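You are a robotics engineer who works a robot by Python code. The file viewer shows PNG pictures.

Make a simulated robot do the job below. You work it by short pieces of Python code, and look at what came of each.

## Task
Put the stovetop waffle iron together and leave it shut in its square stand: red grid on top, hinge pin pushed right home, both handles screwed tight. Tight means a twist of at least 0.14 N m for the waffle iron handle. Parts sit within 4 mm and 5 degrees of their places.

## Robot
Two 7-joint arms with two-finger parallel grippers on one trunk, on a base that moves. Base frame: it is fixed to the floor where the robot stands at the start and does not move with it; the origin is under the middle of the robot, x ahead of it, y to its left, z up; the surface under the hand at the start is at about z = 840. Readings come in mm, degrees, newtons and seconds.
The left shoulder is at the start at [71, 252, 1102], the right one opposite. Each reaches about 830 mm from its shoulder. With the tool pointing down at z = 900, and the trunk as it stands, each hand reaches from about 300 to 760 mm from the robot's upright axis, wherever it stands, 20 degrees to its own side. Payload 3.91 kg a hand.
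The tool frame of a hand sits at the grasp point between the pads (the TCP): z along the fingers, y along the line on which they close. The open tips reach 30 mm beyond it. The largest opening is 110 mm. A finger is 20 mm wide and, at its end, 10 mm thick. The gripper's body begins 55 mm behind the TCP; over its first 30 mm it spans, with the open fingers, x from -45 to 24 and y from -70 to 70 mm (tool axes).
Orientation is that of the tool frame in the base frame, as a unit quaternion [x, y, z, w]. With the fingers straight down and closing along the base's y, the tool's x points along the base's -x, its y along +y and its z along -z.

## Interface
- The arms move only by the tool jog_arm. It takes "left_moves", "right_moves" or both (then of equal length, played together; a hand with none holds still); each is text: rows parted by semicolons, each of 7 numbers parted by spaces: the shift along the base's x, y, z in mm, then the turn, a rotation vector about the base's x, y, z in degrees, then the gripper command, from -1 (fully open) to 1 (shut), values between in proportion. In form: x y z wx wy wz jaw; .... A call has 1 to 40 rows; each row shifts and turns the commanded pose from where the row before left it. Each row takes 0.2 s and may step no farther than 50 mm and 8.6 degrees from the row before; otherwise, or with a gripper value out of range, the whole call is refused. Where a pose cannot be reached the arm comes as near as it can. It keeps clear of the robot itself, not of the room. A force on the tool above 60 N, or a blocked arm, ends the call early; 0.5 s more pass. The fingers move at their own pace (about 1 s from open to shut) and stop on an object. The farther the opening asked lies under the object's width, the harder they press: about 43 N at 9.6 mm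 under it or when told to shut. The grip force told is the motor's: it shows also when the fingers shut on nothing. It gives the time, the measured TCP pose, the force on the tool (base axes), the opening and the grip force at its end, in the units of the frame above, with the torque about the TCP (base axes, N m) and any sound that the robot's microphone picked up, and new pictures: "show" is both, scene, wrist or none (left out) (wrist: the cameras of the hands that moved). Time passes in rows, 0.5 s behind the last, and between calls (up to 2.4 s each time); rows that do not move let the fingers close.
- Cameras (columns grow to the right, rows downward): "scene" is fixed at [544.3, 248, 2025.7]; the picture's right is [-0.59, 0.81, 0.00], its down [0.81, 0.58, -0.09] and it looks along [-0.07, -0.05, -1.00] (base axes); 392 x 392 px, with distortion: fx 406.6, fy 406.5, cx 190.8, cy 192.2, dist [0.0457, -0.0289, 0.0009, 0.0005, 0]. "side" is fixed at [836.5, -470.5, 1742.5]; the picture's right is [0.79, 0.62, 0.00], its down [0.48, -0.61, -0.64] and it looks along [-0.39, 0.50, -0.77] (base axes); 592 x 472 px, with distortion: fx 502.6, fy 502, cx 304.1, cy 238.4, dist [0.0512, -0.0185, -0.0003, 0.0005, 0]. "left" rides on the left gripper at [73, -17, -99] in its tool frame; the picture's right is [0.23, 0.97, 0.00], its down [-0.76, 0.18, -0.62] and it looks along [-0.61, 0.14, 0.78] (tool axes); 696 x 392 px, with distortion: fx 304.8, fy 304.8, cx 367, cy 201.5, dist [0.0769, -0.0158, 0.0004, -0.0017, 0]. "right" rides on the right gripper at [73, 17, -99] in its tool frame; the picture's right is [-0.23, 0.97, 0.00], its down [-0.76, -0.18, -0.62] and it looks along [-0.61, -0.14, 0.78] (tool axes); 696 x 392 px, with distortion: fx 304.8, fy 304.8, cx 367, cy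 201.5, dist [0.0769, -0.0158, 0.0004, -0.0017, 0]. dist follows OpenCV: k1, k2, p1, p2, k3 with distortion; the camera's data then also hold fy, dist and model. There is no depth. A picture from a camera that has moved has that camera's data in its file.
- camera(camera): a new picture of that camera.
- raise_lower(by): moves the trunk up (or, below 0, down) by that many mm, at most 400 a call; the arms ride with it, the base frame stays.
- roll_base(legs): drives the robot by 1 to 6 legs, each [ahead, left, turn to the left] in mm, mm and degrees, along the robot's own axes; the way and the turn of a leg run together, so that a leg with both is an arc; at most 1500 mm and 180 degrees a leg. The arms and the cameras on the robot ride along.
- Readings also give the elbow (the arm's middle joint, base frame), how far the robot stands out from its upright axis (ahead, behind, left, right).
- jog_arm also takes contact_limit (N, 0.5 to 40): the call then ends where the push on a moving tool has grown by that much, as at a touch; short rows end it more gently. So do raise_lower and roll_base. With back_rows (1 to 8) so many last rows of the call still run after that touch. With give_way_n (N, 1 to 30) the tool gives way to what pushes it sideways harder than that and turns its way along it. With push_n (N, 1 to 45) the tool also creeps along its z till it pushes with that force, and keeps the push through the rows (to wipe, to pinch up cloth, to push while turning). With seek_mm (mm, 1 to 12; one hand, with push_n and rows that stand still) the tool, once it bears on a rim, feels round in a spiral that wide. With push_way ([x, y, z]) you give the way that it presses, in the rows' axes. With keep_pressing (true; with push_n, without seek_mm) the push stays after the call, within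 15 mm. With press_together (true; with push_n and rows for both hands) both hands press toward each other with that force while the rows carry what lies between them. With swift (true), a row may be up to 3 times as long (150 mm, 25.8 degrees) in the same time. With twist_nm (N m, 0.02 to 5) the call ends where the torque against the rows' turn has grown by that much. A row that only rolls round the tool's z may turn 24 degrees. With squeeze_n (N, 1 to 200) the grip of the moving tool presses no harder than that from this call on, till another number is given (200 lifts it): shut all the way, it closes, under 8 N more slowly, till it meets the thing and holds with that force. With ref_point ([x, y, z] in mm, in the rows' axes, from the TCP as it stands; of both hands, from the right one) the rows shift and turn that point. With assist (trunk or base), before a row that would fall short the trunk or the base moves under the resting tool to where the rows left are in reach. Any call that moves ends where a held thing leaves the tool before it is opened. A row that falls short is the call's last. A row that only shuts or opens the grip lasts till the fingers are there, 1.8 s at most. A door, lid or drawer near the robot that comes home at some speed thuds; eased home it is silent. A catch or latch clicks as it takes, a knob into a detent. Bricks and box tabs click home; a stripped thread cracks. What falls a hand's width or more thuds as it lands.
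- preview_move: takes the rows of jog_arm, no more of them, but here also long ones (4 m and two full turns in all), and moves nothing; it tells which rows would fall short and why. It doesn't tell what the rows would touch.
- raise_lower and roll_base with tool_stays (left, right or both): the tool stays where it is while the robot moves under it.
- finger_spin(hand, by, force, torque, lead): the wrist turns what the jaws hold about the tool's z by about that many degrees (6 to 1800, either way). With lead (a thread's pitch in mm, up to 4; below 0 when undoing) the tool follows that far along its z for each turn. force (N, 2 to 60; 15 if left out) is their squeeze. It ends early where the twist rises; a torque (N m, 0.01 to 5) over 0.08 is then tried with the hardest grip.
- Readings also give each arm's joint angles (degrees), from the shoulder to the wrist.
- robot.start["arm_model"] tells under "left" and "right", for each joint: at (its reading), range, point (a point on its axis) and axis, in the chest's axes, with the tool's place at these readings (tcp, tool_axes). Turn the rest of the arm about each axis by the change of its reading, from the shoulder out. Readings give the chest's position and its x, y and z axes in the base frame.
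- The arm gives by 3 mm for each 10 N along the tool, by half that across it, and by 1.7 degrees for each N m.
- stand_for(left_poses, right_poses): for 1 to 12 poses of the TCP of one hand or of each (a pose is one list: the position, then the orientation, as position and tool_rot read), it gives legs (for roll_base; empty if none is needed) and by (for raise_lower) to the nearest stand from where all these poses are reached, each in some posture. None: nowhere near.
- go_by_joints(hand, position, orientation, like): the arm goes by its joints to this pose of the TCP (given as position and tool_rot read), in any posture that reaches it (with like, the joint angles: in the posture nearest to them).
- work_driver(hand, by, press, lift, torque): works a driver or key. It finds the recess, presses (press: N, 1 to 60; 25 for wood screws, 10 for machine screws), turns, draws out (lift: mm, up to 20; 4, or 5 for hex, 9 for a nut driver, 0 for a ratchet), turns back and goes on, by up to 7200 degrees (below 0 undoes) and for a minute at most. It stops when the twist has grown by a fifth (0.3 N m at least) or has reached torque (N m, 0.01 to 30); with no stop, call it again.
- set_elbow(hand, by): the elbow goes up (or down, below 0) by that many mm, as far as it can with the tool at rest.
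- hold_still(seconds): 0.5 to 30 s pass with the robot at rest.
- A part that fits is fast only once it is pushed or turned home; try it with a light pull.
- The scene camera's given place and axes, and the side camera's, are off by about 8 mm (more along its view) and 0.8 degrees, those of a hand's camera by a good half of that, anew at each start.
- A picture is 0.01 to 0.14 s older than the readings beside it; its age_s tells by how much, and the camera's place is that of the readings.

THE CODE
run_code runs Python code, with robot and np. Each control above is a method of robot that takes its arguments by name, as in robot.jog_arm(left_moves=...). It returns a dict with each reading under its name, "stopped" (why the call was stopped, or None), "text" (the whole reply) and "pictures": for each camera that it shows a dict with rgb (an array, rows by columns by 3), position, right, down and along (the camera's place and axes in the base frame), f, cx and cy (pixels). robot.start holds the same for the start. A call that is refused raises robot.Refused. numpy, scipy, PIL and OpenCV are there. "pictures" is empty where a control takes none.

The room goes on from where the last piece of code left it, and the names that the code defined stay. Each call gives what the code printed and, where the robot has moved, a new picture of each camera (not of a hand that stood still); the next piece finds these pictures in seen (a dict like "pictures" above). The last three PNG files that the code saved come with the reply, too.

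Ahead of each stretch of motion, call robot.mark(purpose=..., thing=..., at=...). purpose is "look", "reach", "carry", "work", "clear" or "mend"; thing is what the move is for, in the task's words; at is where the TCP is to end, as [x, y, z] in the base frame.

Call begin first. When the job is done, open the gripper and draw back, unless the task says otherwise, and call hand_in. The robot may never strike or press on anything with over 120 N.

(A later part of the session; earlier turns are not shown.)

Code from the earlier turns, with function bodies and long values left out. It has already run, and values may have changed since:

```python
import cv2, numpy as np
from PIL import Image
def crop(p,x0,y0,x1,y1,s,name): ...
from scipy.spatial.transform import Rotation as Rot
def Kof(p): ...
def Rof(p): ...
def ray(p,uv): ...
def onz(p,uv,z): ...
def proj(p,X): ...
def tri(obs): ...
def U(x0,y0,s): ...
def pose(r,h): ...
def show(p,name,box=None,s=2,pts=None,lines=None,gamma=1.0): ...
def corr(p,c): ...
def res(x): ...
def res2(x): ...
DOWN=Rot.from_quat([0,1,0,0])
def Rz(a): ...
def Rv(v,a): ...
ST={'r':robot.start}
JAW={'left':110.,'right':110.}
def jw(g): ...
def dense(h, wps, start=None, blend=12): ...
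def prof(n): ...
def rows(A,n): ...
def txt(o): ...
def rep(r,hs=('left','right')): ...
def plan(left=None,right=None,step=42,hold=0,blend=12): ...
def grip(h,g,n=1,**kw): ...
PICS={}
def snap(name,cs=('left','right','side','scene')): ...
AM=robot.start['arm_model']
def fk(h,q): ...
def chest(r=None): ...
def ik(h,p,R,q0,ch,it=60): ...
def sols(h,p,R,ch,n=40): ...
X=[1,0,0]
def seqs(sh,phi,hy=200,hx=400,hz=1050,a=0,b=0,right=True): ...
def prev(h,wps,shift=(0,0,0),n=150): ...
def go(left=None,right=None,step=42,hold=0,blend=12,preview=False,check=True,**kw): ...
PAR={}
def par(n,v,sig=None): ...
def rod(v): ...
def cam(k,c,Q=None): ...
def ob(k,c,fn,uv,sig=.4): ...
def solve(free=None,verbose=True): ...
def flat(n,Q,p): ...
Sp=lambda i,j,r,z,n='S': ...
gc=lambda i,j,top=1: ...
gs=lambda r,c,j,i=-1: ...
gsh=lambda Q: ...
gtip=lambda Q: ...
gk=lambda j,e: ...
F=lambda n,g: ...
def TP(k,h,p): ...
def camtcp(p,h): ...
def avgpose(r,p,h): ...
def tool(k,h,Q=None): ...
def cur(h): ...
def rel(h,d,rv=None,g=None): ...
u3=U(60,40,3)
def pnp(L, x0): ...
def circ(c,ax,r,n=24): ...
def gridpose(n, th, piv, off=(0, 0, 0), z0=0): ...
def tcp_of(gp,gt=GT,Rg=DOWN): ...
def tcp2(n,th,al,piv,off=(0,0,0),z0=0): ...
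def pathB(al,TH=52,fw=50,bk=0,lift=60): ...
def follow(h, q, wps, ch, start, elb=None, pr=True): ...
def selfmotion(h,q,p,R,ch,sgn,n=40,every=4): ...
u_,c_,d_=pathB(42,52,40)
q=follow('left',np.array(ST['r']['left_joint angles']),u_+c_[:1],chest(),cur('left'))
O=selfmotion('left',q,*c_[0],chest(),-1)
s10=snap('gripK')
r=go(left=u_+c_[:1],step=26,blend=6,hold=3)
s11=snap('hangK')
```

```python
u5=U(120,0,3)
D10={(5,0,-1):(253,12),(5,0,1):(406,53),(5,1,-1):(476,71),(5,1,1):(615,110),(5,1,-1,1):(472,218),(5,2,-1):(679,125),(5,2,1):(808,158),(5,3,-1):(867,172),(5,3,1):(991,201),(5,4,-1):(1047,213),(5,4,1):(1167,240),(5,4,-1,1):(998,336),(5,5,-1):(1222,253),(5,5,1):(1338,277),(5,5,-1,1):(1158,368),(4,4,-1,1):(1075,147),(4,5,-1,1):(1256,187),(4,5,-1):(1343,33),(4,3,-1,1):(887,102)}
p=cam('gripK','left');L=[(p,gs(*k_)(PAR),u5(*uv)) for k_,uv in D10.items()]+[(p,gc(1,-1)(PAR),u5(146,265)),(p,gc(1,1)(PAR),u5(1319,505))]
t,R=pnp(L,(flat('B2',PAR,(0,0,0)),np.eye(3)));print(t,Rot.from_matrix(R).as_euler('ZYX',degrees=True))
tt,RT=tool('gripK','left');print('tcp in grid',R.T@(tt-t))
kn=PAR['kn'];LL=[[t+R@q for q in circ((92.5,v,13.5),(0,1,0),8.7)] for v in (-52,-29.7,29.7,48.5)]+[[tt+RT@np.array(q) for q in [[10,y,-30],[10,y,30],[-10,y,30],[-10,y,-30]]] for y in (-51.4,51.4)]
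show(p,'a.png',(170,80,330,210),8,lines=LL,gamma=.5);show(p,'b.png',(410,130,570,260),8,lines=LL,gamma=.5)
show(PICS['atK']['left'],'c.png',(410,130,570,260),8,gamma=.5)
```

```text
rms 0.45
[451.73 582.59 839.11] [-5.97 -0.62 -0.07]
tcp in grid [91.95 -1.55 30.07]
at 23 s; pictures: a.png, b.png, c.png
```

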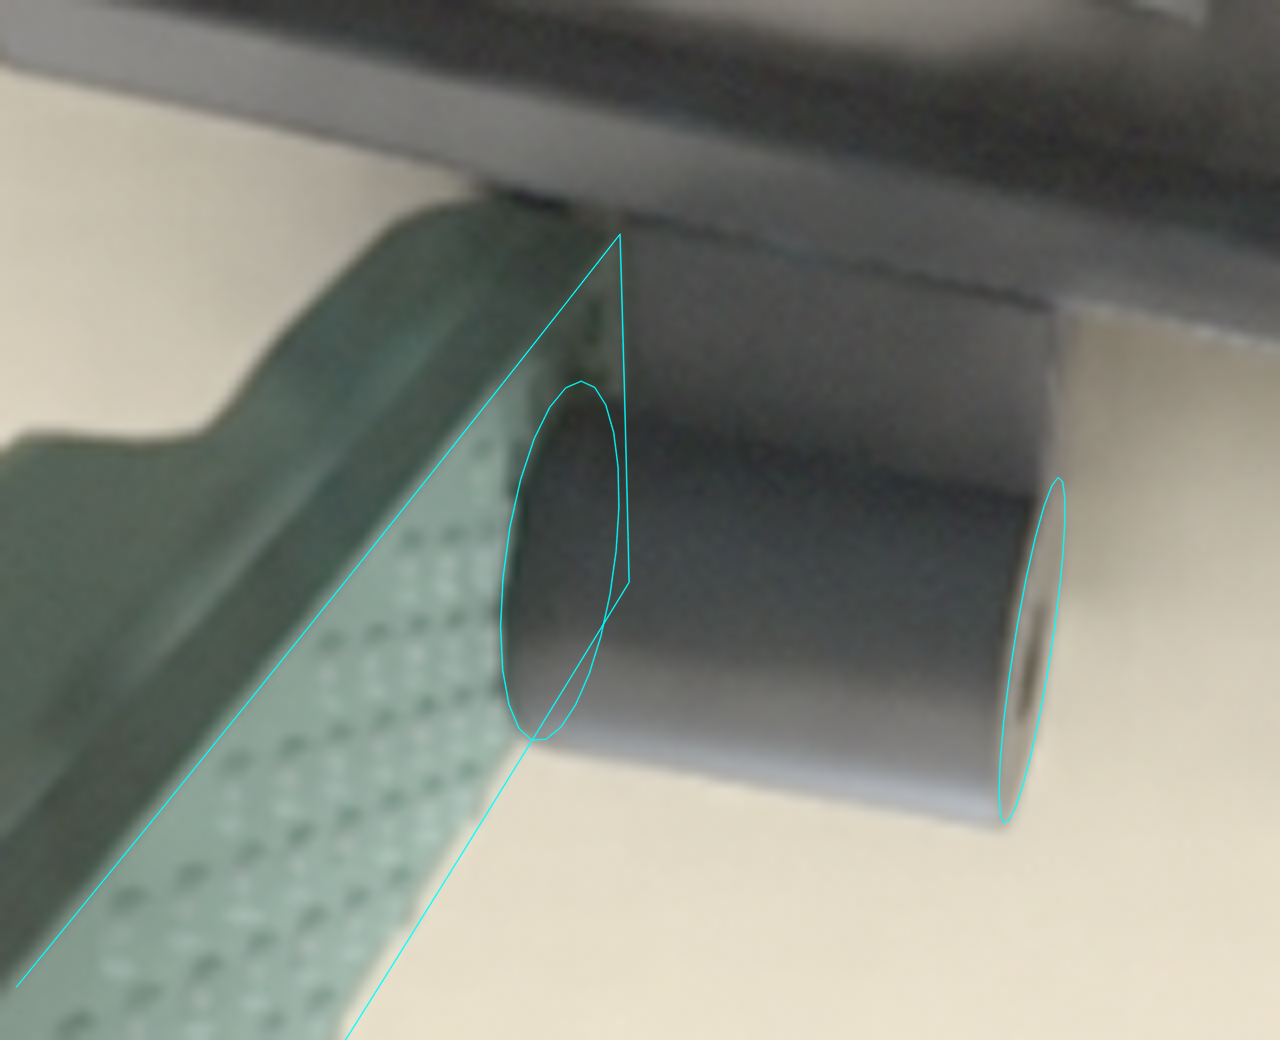

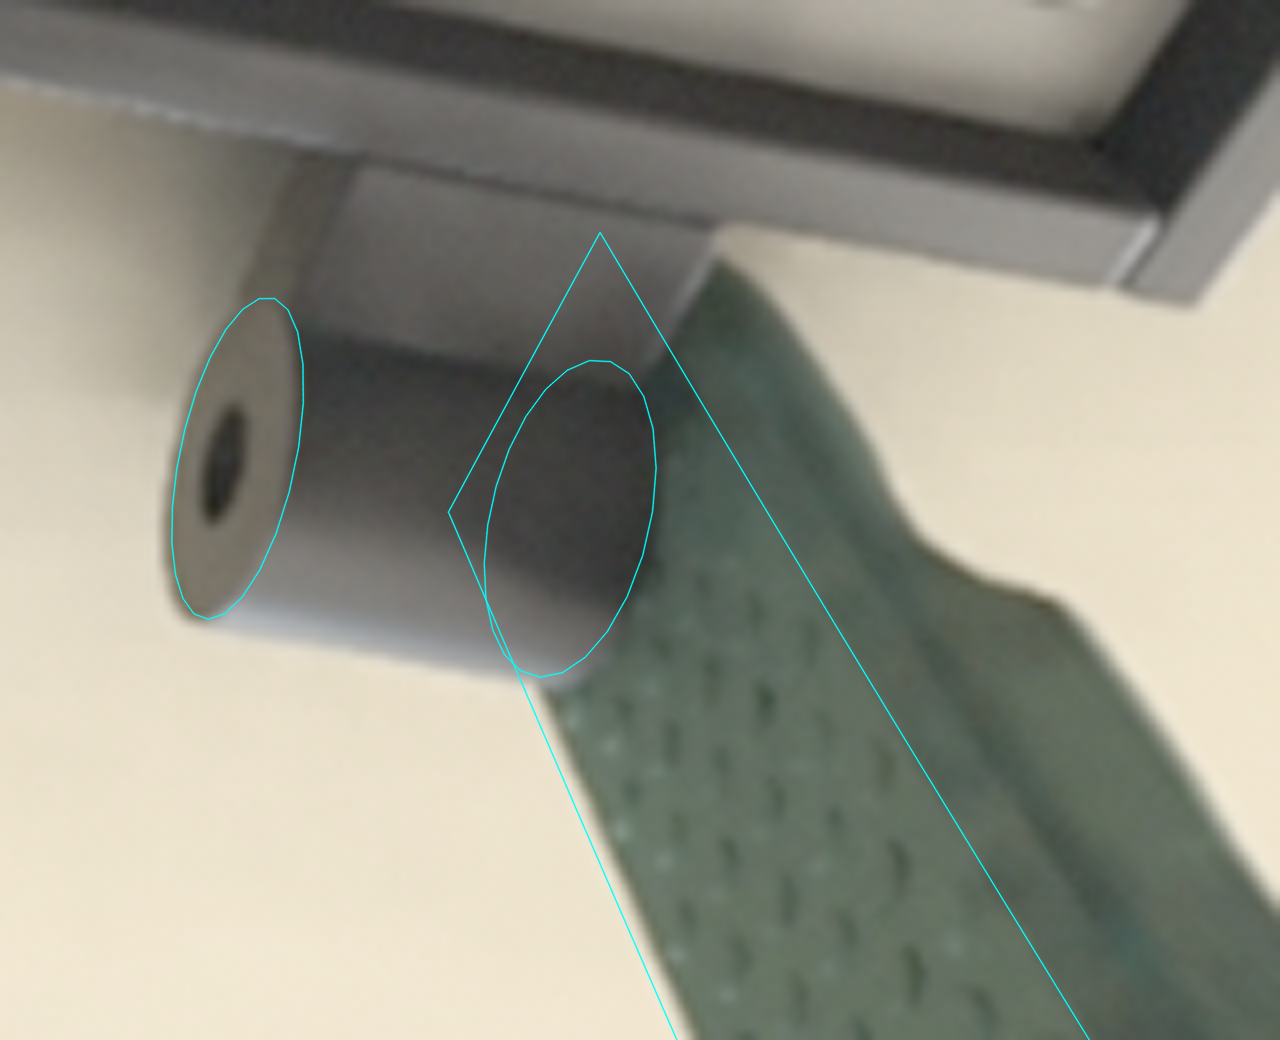

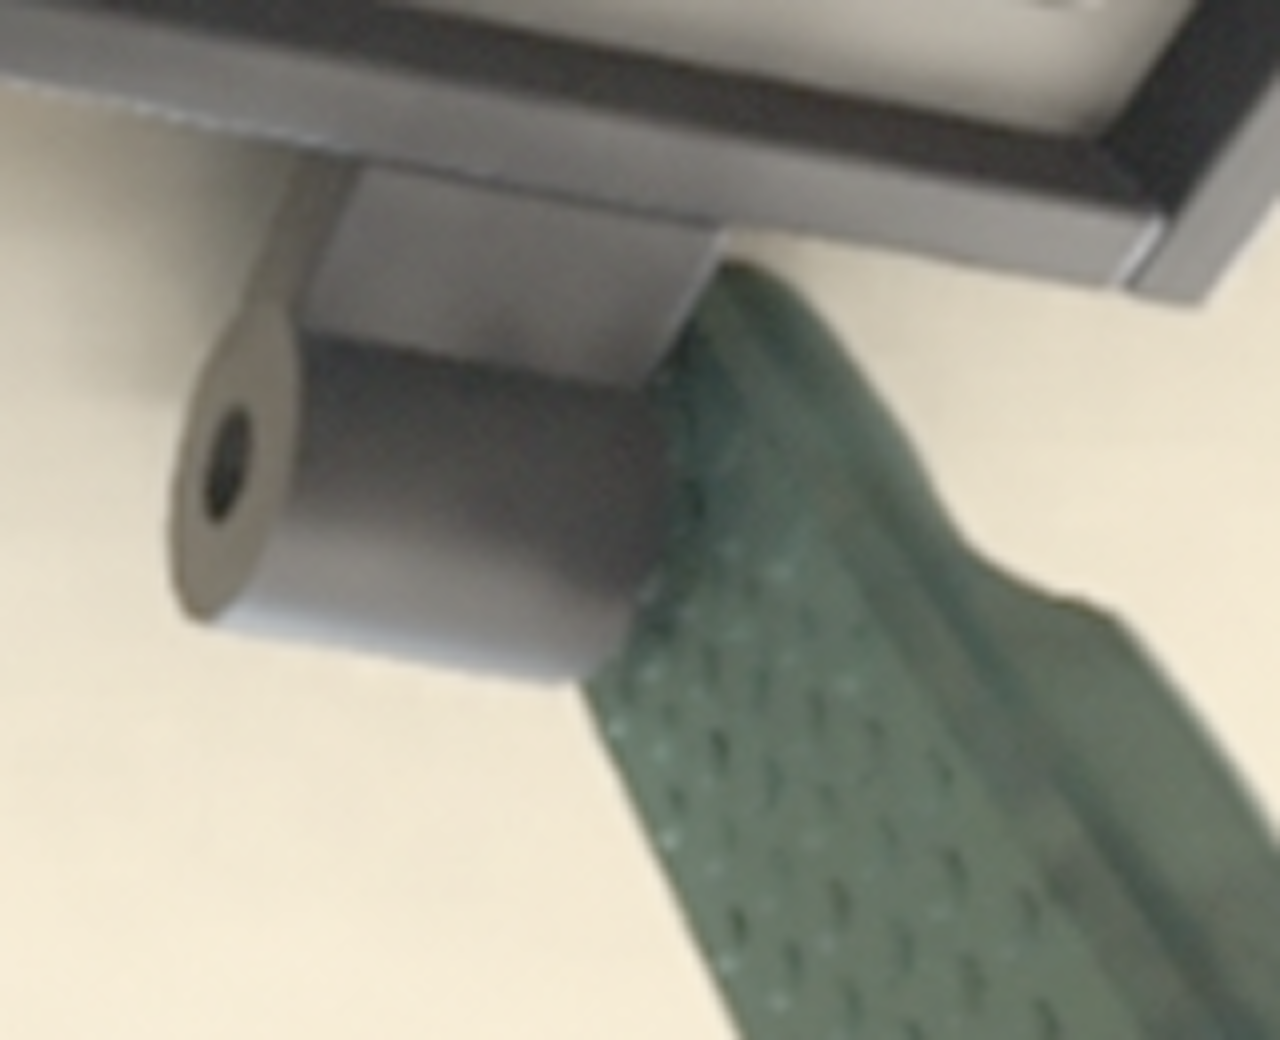

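```python
print(r['text'])
par('B3',PAR['B2'].copy())
for k_,uv in {(5,3,-1):(834,11),(5,3,1):(918,35),(5,3,-1,1):(810,100),(5,4,-1):(959,45),(5,4,1):(1040,68),(5,4,-1,1):(925,130),(5,5,-1):(1082,78),(5,5,1):(1160,99),(5,5,-1,1):(1038,159),(5,2,-1,1):(689,70)}.items(): ob('hangK','left',F('B3',gs(*k_)),u5(*uv))
for g_,uv in [(gc(1,-1),(356,66)),(gc(1,1),(1137,264)),(gk(1,2),(888,300))]: ob('hangK','left',F('B3',g_),u5(*uv),.5)
ob('hangK','left',Sp(1,1,0,None),(120,79),.6)
par('top',[4.7,11,69])
gt=lambda r,c,j,i=-1:(lambda Q:((r-2.5)*Q['gdim'][3]+i*Q['top'][0],(c-2.5)*Q['gdim'][3]+j*Q['top'][0],Q['top'][1]))
for k_,uv in {(0,0,1):(314,420),(0,1,1):(485,448),(0,4,-1):(868,509),(0,4,1):(934,520),(0,0,-1):(234,408)}.items(): ob('atB2','left',F('B',gt(*k_)),u3(*uv))
for k_,uv in D10.items(): ob('gripK','left',F('B2',gs(*k_)),u5(*uv))
for k_,uv in {(5,0,1):(362,85),(5,1,1):(580,140),(5,1,-1):(485,116),(5,4,-1):(1070,258),(5,5,-1):(1252,296),(5,5,1):(1331,311),(4,4,-1):(1175,32),(4,5,-1):(1381,78),(4,5,-1,1):(1319,183),(4,4,-1,1):(1128,142),(4,4,1,1):(1211,162)}.items(): ob('gripK','left',F('B2',gt(*k_)),u5(*uv))
ob('gripK','left',F('B2',lambda Q:(Q['top'][2],Q['top'][2],Q['gdim'][1])),u5(1305,471));ob('gripK','left',F('B2',lambda Q:(Q['top'][2],-Q['top'][2],Q['gdim'][1])),u5(186,230))
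for g_,uv in [(gc(1,-1),(146,265)),(gc(1,1),(1319,505)),(gk(1,2),(954,564))]: ob('gripK','left',F('B2',g_),u5(*uv),.5)
ob('hangK','left',lambda Q:Q['p_H1f'],u5(291,449),.5)
solve(verbose=['c_l','zt','S','B','sdim','gdim','stem','kn','top','v_hangK','p_H1'])
show(PICS['hangK']['left'],'a.png',(0,0,250,210),5,gamma=.5)
show(PICS['hangK']['side'],'b.png',(420,135,490,185),16,gamma=.5)
```

```text
clock: 23.1
left_position: [513.6, 574.3, 952.2]
left_tool_rot: [0.053, 0.983, -0.009, 0.174]
left_ft_force: [0.2, -1.0, -0.3]
left_torque: [0.04, 0.01, 0.05]
left_finger_gap: 0.2
left_grasp_force: 29.5
left_joint angles: [-11.5, 112.6, 36.7, 116.0, -89.9, 60.4, -142.3]
left_elbow: [195.7, 749.7, 1195.8]
right_position: [433.1, -8.2, 1168.5]
right_tool_rot: [0.002, 1.0, -0.001, 0.0]
right_ft_force: [-0.2, -0.3, 0.5]
right_torque: [0.0, 0.0, 0.0]
right_finger_gap: 110.3
right_grasp_force: 0.0
right_joint angles: [143.0, 42.1, -73.1, 104.8, 117.5, -115.4, 71.7]
right_elbow: [319.4, -256.4, 1212.5]
left joints allow a turn about the tool's z of: [30.0, -310.0]
trunk travel left (down, up): [-366.0, 149.0]
robot x, y, heading: [8.1, 195.7, -0.4]
stands out: [525.0, 302.0, 630.0, 527.0]
chest position: [64.0, 197.6, 1110.8]
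chest axes: [[0.8689, -0.004, -0.495], [0.0046, 1.0, 0.0001], [0.495, -0.0024, 0.8689]]
stopped in row 6 (left hand): the held thing left the tool; the commanded pose is now the measured one
cost 142.5 n 561
c_left [0.02, -0.95, 10.84, 0.29, -0.21, 0.35] +- [0.34 0.33 0.52 0.11 0.12 0.11]
zt [839.72] +- [0.65]
S [483.31, 327.75, -6.48] +- [0.69 0.66 0.14]
B [450.92, 579.95, -6.04] +- [0.64 0.44 0.13]
sdim [85.07, 36.43, 42.56, 64.98, 75.69, 84.8] +- [0.28 0.83 0.73 0.41 0.54 0.28]
gdim [74.03, 12.66, 4.81, 22.24, 7.48] +- [0.23 0.44 0.42 0.07 0.03]
stem [29.7, 6.96, 25.89, 11.78] +- [0.23 1.01 0.39 0.29]
kn [92.97, 13.99, 29.66, 51.63] +- [0.53 0.8  0.25 0.51]
p_H1f [621.99, 455.58, 853.71] +- [1.16 0.82 1.07]
p_H1e [694.63, 364.34, 851.55] +- [1.46 1.44 1.92]
B2 [451.5, 582.35, -6.02] +- [0.46 0.48 0.15]
B3 [450.59, 581.27, -6.31] +- [0.61 0.59 0.21]
v_hangK_left [0.11, -0.06, -0.87, -0.03, -0.01, 0.01] +- [0.51 0.51 0.42 0.1  0.11 0.11]
top [4.99, 11.08, 69.43] +- [0.04 0.43 0.26]
  outlier 219 gripK left [511.33  10.33] [ 0.15 -1.27]
at 23 s; pictures: a.png, b.png
```

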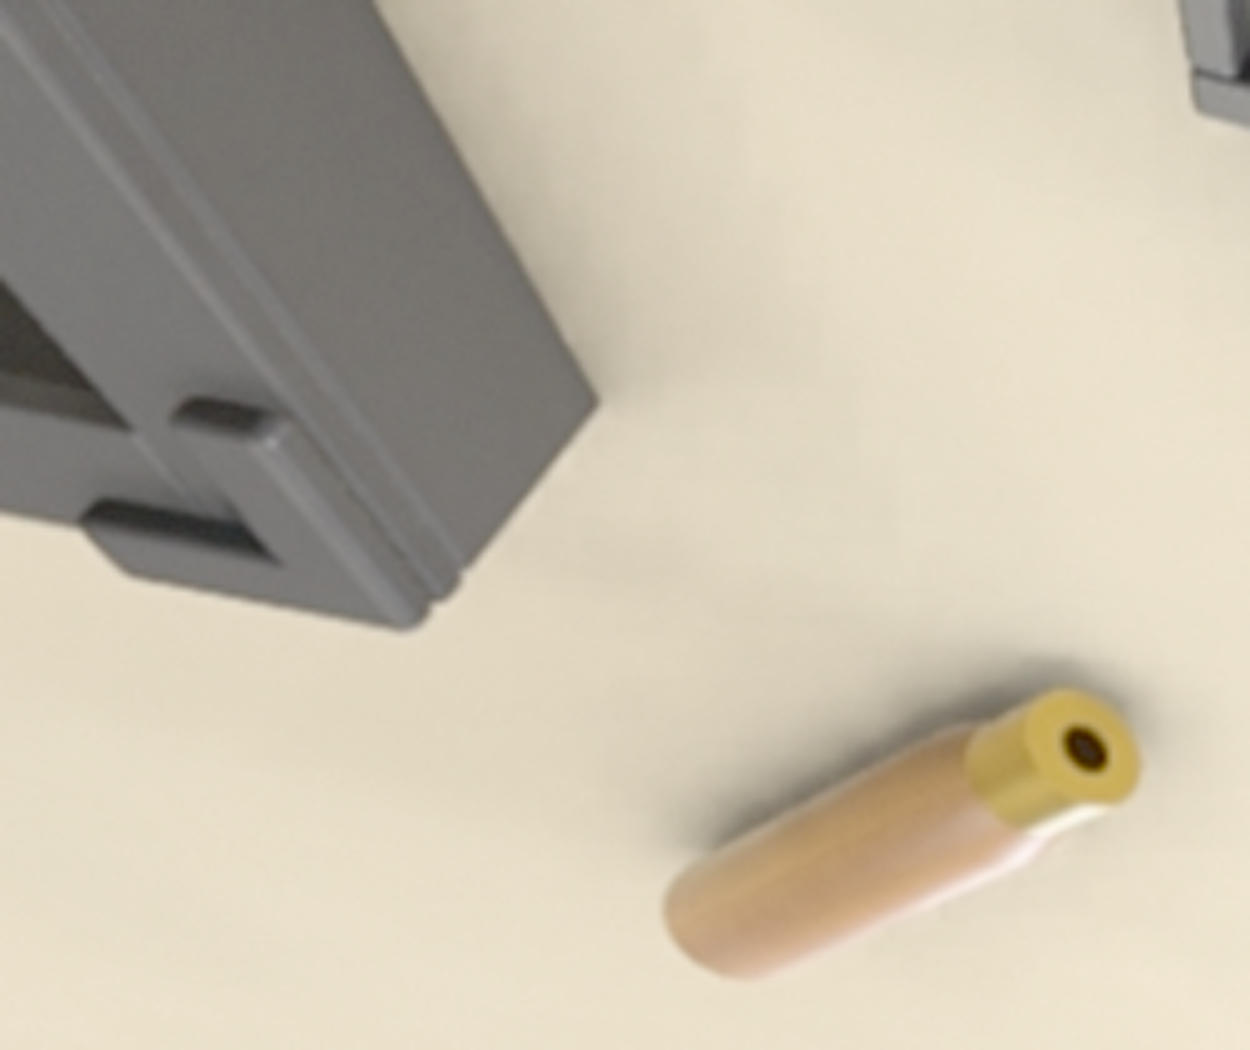

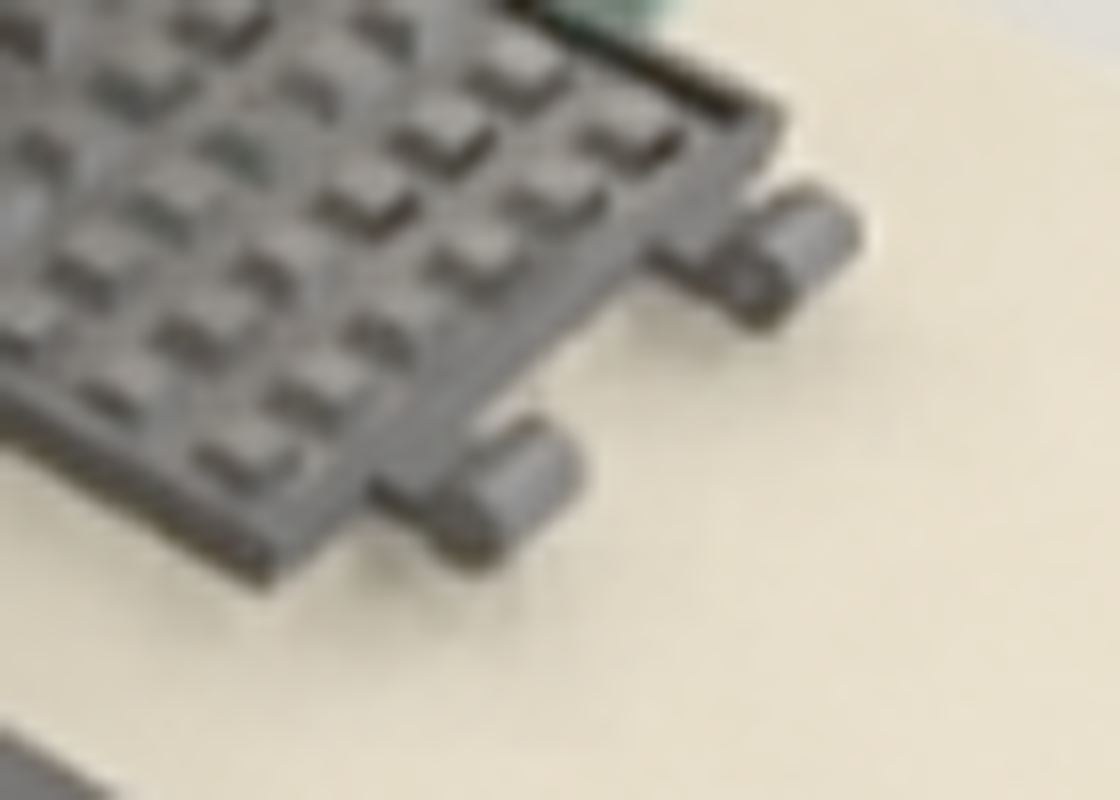

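```python
JAW['left']=0
RB=Rz(PAR['B3'][2])*DOWN
g=flat('B3',PAR,(2,29.9,30+20))
prev('left',[(g,RB),(g+[0,0,45],RB),(flat('S',PAR,(2,28.5,95)),RB),(flat('S',PAR,(2,28.5,74)),RB)],n=300)
robot.mark(purpose='mend',thing='black grid',at=list(g-[0,0,11]))
r=go(left=[(g+[10,-7,28],Rv([0,1,0],-3)*RB,94.5),(g,RB,94.5)],step=30,blend=6)
s=snap('preH');show(s['left'],'a.png',(120,0,620,260),3,gamma=.6)
```

```text
left every row is in reach
left [453.  612.8 889.9] z [0.004, -0.0, -1.0] y [0.108, 0.994, 0.0] F [-0.1, 0.0, 0.0] T [0.02, -0.01, 0.01] gap 94.6 0.1 q [-14.5, 111.4, 30.5, 112.7, -81.6, 69.8, -151.6]
  > left joints allow a turn about the tool's z of: [20.0, -340.0]
at 25 s; pictures: scene, left, side, a.png
```

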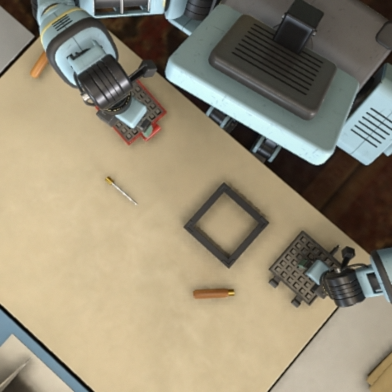

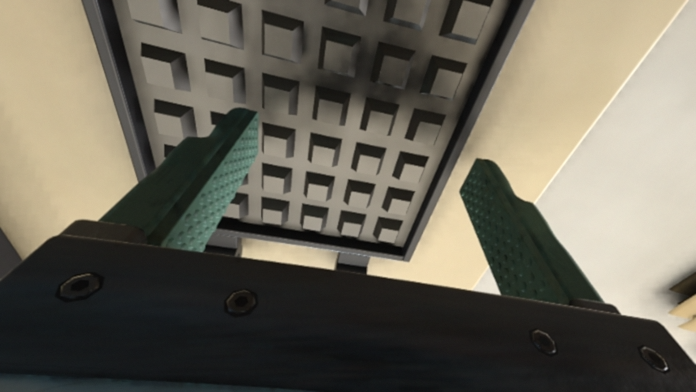

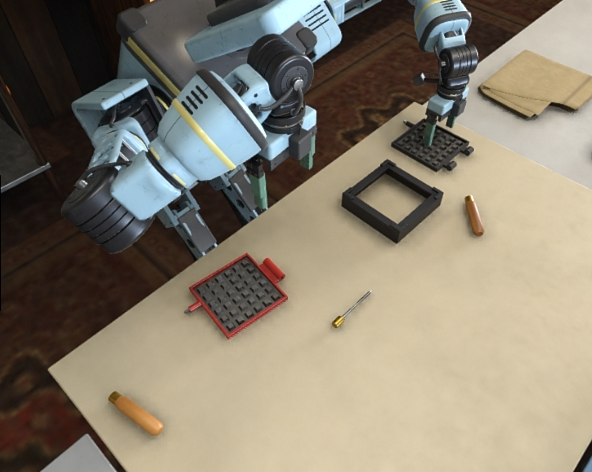

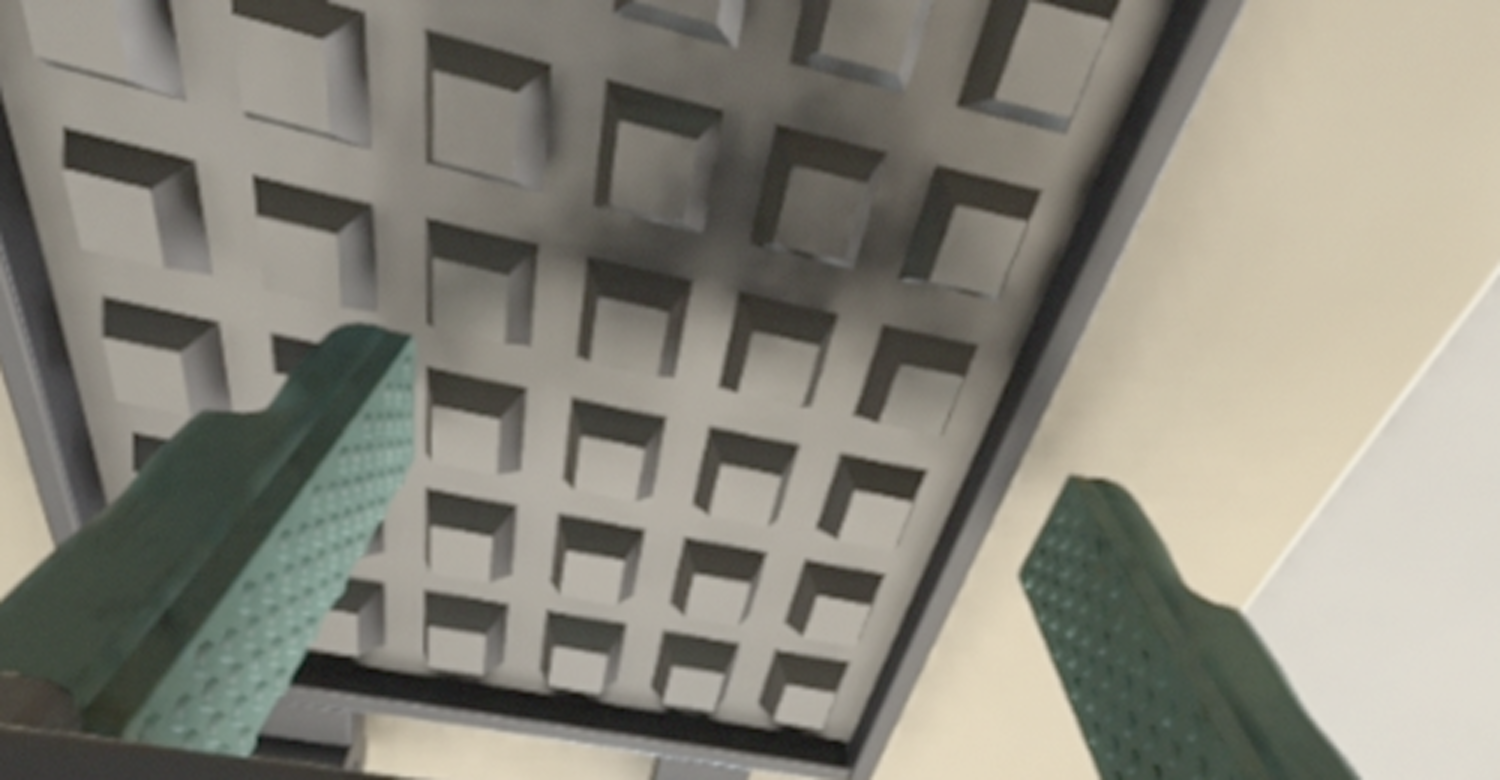

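```python
DH={}
for (r_,c_),(A_,B_) in {(1,2):((428,30),(551,65)),(1,3):((609,81),(723,113)),(1,4):((778,126),(887,153)),(1,5):((938,167),(1042,192)),(2,0):((64,127),(196,161)),(2,1):((254,175),(373,206)),(2,2):((428,219),(538,246)),(2,3):((589,256),(691,281)),(2,4):((739,293),(836,315)),(2,5):((885,325),(977,346)),(3,0):((105,296),(219,323)),(3,2):((429,368),(526,389)),(3,3):((572,398),(665,419)),(3,4):((710,427),(799,446)),(3,5):((842,453),(927,472)),(5,2):((427,591),(508,606)),(5,5):((777,649),(849,661))}.items(): DH[r_,c_,-1]=A_;DH[r_,c_,1]=B_
p=cam('preH','left');t,R=pnp([(p,gs(*k_)(PAR),u5(*uv)) for k_,uv in DH.items()],(flat('B3',PAR,(0,0,0)),np.eye(3)))
tt,RT=tool('preH','left');print(t,Rot.from_matrix(R).as_euler('ZYX',degrees=True))
def onplane(p,uv,x0,n):
    o,d=ray(p,uv);return o+d*((np.array(x0)-o)@n)/(d@n)
FP=[R.T@(onplane(p,u5(*uv),tt+RT@[0,0,30],RT[:,2])-t) for uv in [(412,336),(412,459),(1071,475),(1018,575)]]
print('tips in grid',np.array(FP))
dv=-17.6-(FP[0][1]+FP[1][1])/2;du=1.5-np.mean(FP,0)[0];print(du,dv)
d=R@[du,dv,0]
r=go(left=[rel('left',[d[0],d[1],-5]),rel('left',[d[0],d[1],-14.5])],step=1.6,blend=1,contact_limit=2.5)
s=snap('atH');show(s['left'],'a.png',(120,0,620,260),3,gamma=.6);print(cur('left')[0]-[0,0,30+PAR['zt'][0]])
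```

```text
rms 0.29
[449.18 581.86 839.94] [-6.31 -0.01 -0.07]
tips in grid [[ -8.31 -16.81  20.2 ]
 [ 10.74 -16.87  20.24]
 [ -8.24  78.73  20.22]
 [ 10.75  78.63  20.26]]
0.2642794933385533 -0.7620577289163961
STOPPED: stopped in row 9 (left hand): the force on the tool changed by as much as was asked; the commanded pose now lies on the row's line, as far along as the tool got
left [454.2 611.3 882.9] z [0.004, -0.0, -1.0] y [0.108, 0.994, 0.0] F [-0.2, -0.5, 1.3] T [-0.05, 0.02, 0.04] gap 94.6 0.0 q [-15.7, 111.9, 30.3, 112.4, -81.9, 68.4, -151.3]
  > left joints allow a turn about the tool's z of: [20.0, -340.0]
  > stopped in row 9 (left hand): the force on the tool changed by as much as was asked; the commanded pose now lies on the row's line, as far along as the tool got
[454.77 611.31  12.59]
at 27 s; pictures: scene, left, side, a.png
```

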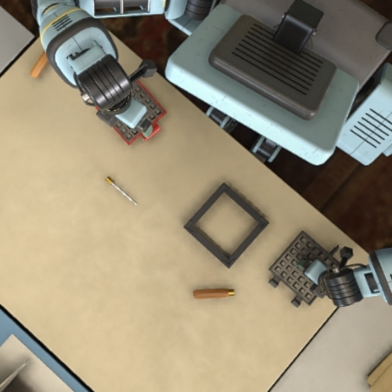

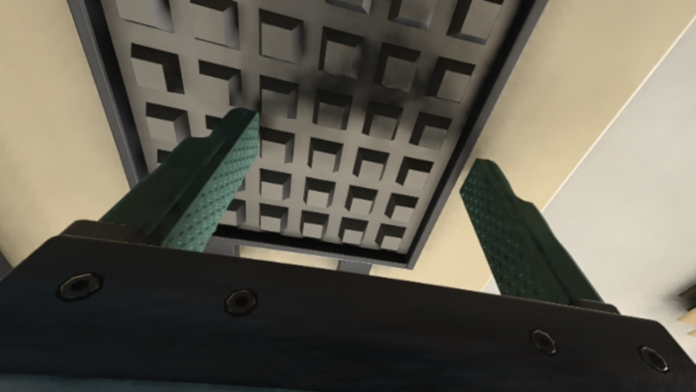

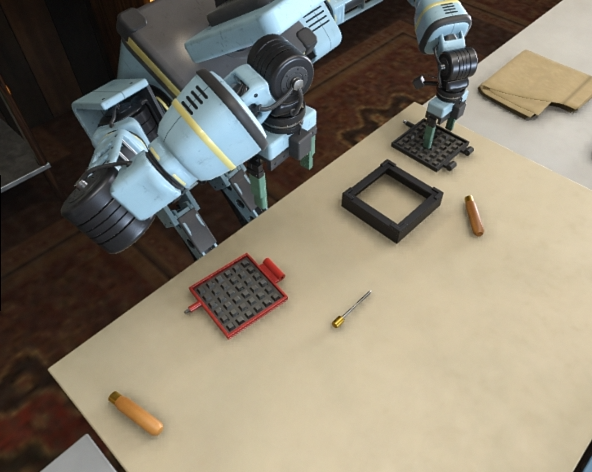

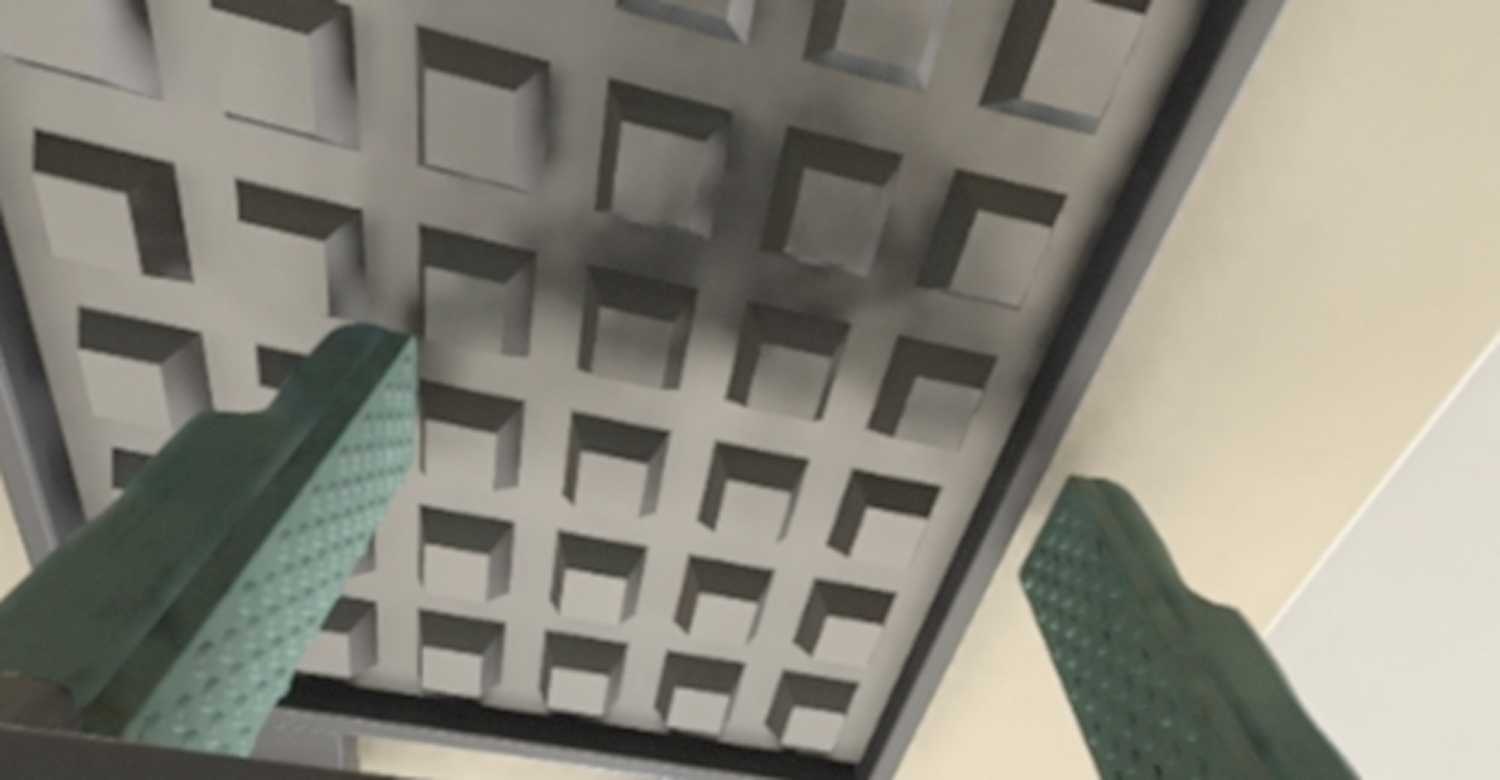

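```python
def tile(items,name,s=14,gamma=.5):
    o=[]
    for p,Xw,hw in items:
        u,v=np.round(proj(p,Xw)[0]).astype(int);im=np.pad(p['rgb'],((200,200),(200,200),(0,0)))[v+200-hw:v+200+hw,u+200-hw:u+200+hw]
        im=(255*(im/255.)**gamma).astype(np.uint8);o.append(cv2.resize(im,(480,480),interpolation=cv2.INTER_CUBIC))
    Image.fromarray(np.hstack(o)).save(name)
km=flat('B',PAR,(93,-50,13))
tile([(cam('start','left'),km,12),(cam('start','side'),km,10),(cam('atH','side'),km,10)],'a.png')
tile([(cam('liftB','side'),km,12),(cam('rolled','left'),km,20),(cam('rolled','left'),flat('B',PAR,(93,35,13)),20)],'b.png')
tile([(cam('atH','side'),flat('R',PAR,(93,0,13)),20),(cam('atH','scene'),flat('R',PAR,(93,0,13)),20),(cam('atH','right'),flat('R',PAR,(93,-20,13)),30)],'c.png',gamma=.7)
```

```text
at 27 s; pictures: a.png, b.png, c.png
```

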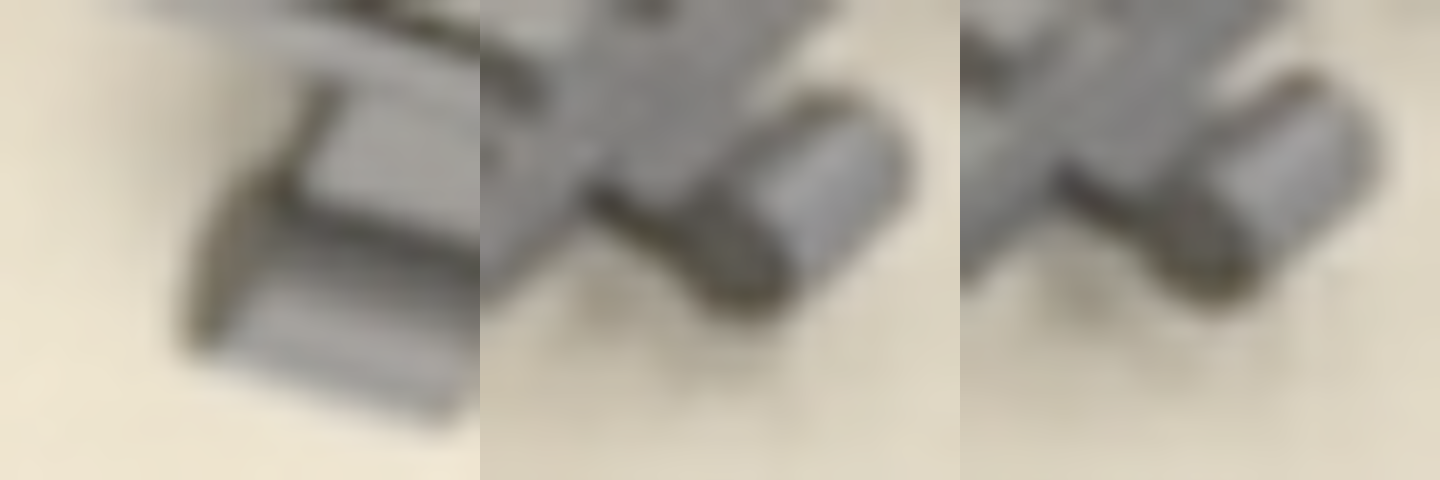

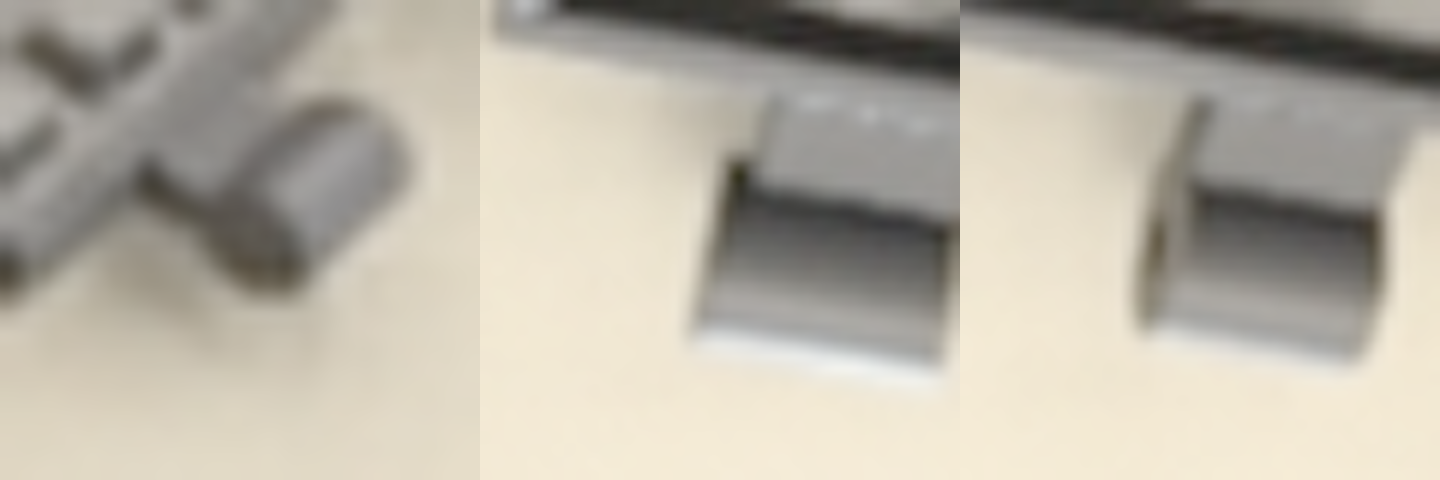

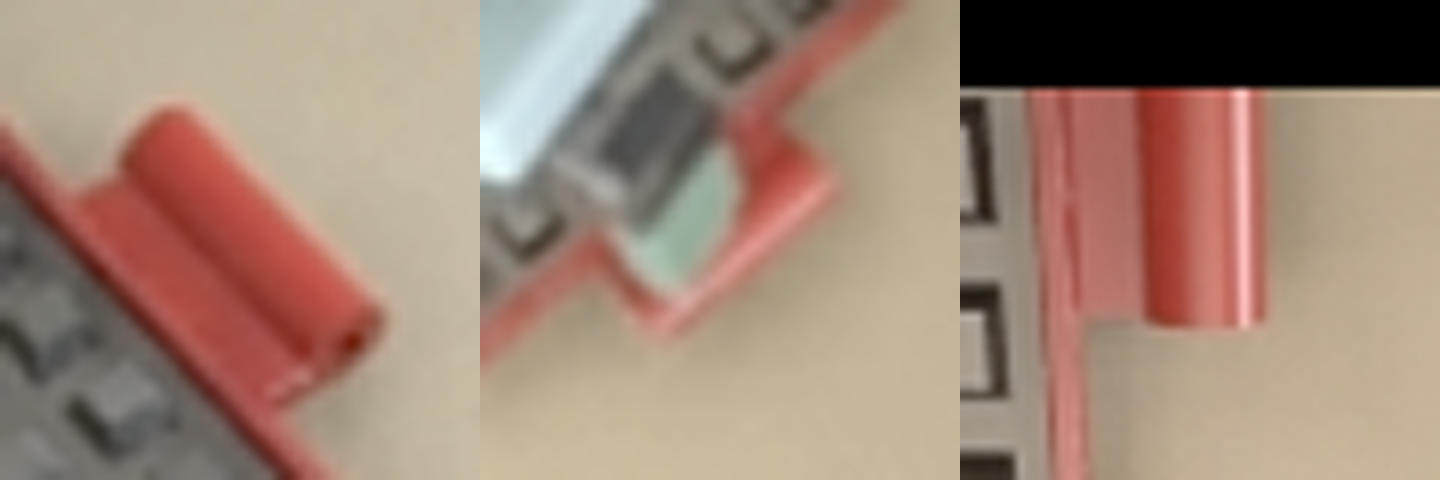

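```python
PAR['B3']=np.array([449.9,581.6,-6.3])
TI=18
def sidepose(n,sgn,off,z,u=2.5):
    R=Rz(PAR[n][2])*Rv(X,-TI*sgn)*DOWN
    tip=flat(n,PAR,(u,sgn*(74+9.5+off),z+4.2));return tip-R.apply([0,0,30]),R
for h,sgn in (('left',1),('right',-1)):
    prev(h,[sidepose('B3',sgn,5,60),sidepose('B3',sgn,0,0),sidepose('B3',sgn,0,58),sidepose('S',sgn,0,58),sidepose('S',sgn,0,36.5)],n=300)
pL,RL=sidepose('B3',1,3.5,0);pR,RR=sidepose('B3',-1,3.5,0)
wl=[rel('left',[0,2,16],g=80),(pL+[0,0,24],RL,0),(pL,RL,0)]
wr=[(pR+[0,-50,85],RR,0),(pR+[0,-3,40],RR,0),(pR,RR,0)]
go(left=wl,right=wr,preview=True,blend=5)
```

```text
left left hand would fall short: row 2, 3 (row 2: joint 1, 7 at its end (1 is at the shoulder); short by 51.0 mm and 1.0 degrees; another posture of the arm reaches the last pose; with assist the robot looks for a place from which the rows are in reach)
right right hand would fall short: row 1, 2, 3, 4 (row 1: the arm would meet the robot's body; short by 87.0 mm and 3.0 degrees; another posture of the arm reaches the last pose; with assist the robot looks for a place from which the rows are in reach)
18 rows: left hand would fall short: row 14, 17 (row 14: joint 1, 7 at its end (1 is at the shoulder); short by 6.0 mm and 1.0 degrees; another posture of the arm reaches the last pose; with assist the robot looks for a place from which the rows are in reach)
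right hand would fall short: row 14, 15, 16 (row 14: the arm would meet the robot's body; short by 38.0 mm and 1.0 degrees; no clear posture reaches the last pose from here; it does with the base 71.0 mm ahead and 71.0 to the left; it does with the tool turned by [30.0, -3.0, 0.0] degrees about the base axes; with assist the robot looks for a place from which the rows are in reach)
at 27 s; pictures: scene, side
```

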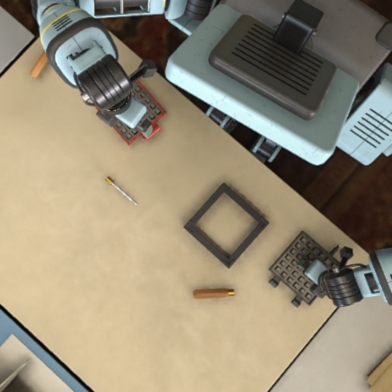

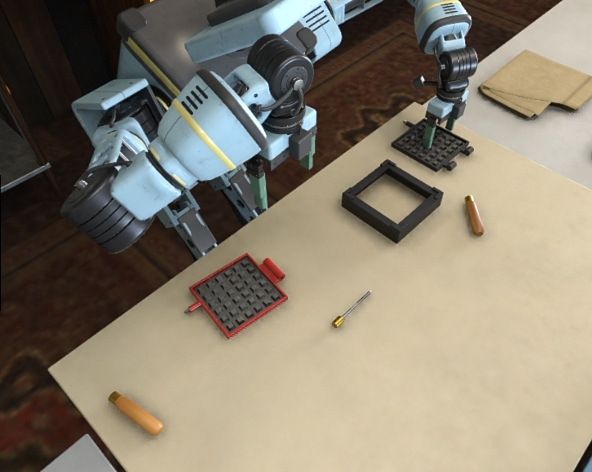

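```python
for sh in [(10,100,0),(10,130,0),(15,170,0),(-20,130,0)]:
  print(sh)
  for h,sgn in (('left',1),('right',-1)):
    prev(h,([cur(h)] if h=='left' else [])+[sidepose('B3',sgn,5,60),sidepose('B3',sgn,0,0),sidepose('B3',sgn,0,58),sidepose('S',sgn,0,58),sidepose('S',sgn,0,36.5)],shift=np.array(sh,float),n=150)
```

```text
(10, 100, 0)
left every row is in reach
right every row is in reach
(10, 130, 0)
left every row is in reach
right every row is in reach
(15, 170, 0)
left left hand would fall short: row 5, 6 (row 5: joint 2 at its end (1 is at the shoulder); short by 12.0 mm and 0.0 degrees; another posture of the arm r
right every row is in reach
(-20, 130, 0)
left every row is in reach
right every row is in reach
at 27 s; pictures: scene, side
```

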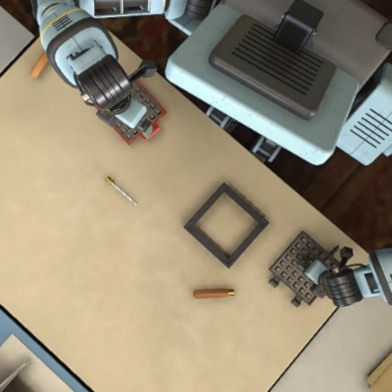

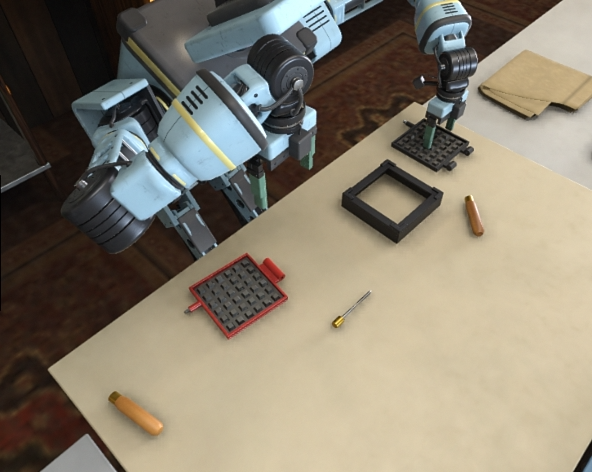

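```python
robot.mark(purpose='reach',thing='black grid',at=list(pL))
r=go(left=[rel('left',[0,3,18],g=70),rel('left',[2,20,26],g=0)],step=25,blend=4)
r=robot.roll_base(legs=[[0,122,0]],tool_stays='left');ST['r']=r;rep(r);print(r['robot x, y, heading'])
pL,RL=sidepose('B3',1,4,3);pR,RR=sidepose('B3',-1,4,3)
wl=[(pL+[0,3,22],RL,0),(pL,RL,0)]
wr=[(pR+[0,-50,85],RR,0),(pR+[0,-4,40],RR,0),(pR,RR,0)]
r=go(left=wl,right=wr,blend=5)
s=snap('preSq');show(s['left'],'a.png',(60,0,600,280),2.6,gamma=.6);show(s['right'],'b.png',(100,0,660,300),2.6,gamma=.6)
```

```text
left [455.8 630.3 906.8] z [0.002, -0.0, -1.0] y [0.108, 0.994, 0.0] F [0.9, -0.2, 0.0] T [0.02, 0.02, -0.03] gap 0.0 10.6 q [-11.3, 109.6, 30.2, 110.4, -80.2, 73.3, -155.4]
  > left joints allow a turn about the tool's z of: [10.0, -350.0]
left [456.7 626.7 907.2] z [0.002, -0.0, -1.0] y [0.106, 0.994, 0.0] F [-0.3, -0.2, -0.5] T [0.01, -0.02, -0.01] gap 0.0 33.1 q [-18.0, 126.2, 36.0, 118.9, -76.3, 64.0, -135.5]
right [ 432.6  110.4 1168.4] z [0.0, -0.002, -1.0] y [0.0, 1.0, -0.002] F [-0.1, 1.0, -0.5] T [0.01, -0.01, -0.01] gap 110.3 0.0 q [143.0, 42.0, -73.1, 104.8, 117.5, -115.4, 71.8]
[9.1, 316.1, 0.1]
left [462.2 680.3 876.1] z [-0.032, -0.307, -0.951] y [0.1, 0.946, -0.309] F [-0.1, 0.9, 0.3] T [0.01, 0.0, -0.03] gap 0.0 33.0 q [-23.9, 112.3, 36.4, 108.1, -64.5, 61.0, -161.3]
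right [441.9 485.3 877.2] z [0.031, 0.305, -0.952] y [0.104, 0.946, 0.307] F [0.7, -0.4, 0.2] T [0.0, 0.01, 0.02] gap 0.2 29.5 q [118.8, -5.0, -96.9, 85.7, 87.6, -65.3, 97.5]
  > left joints allow a turn about the tool's z of: [10.0, -360.0]
  > right joints allow a turn about the tool's z of: [80.0, -270.0]
at 34 s; pictures: scene, right, left, side, a.png, b.png
```

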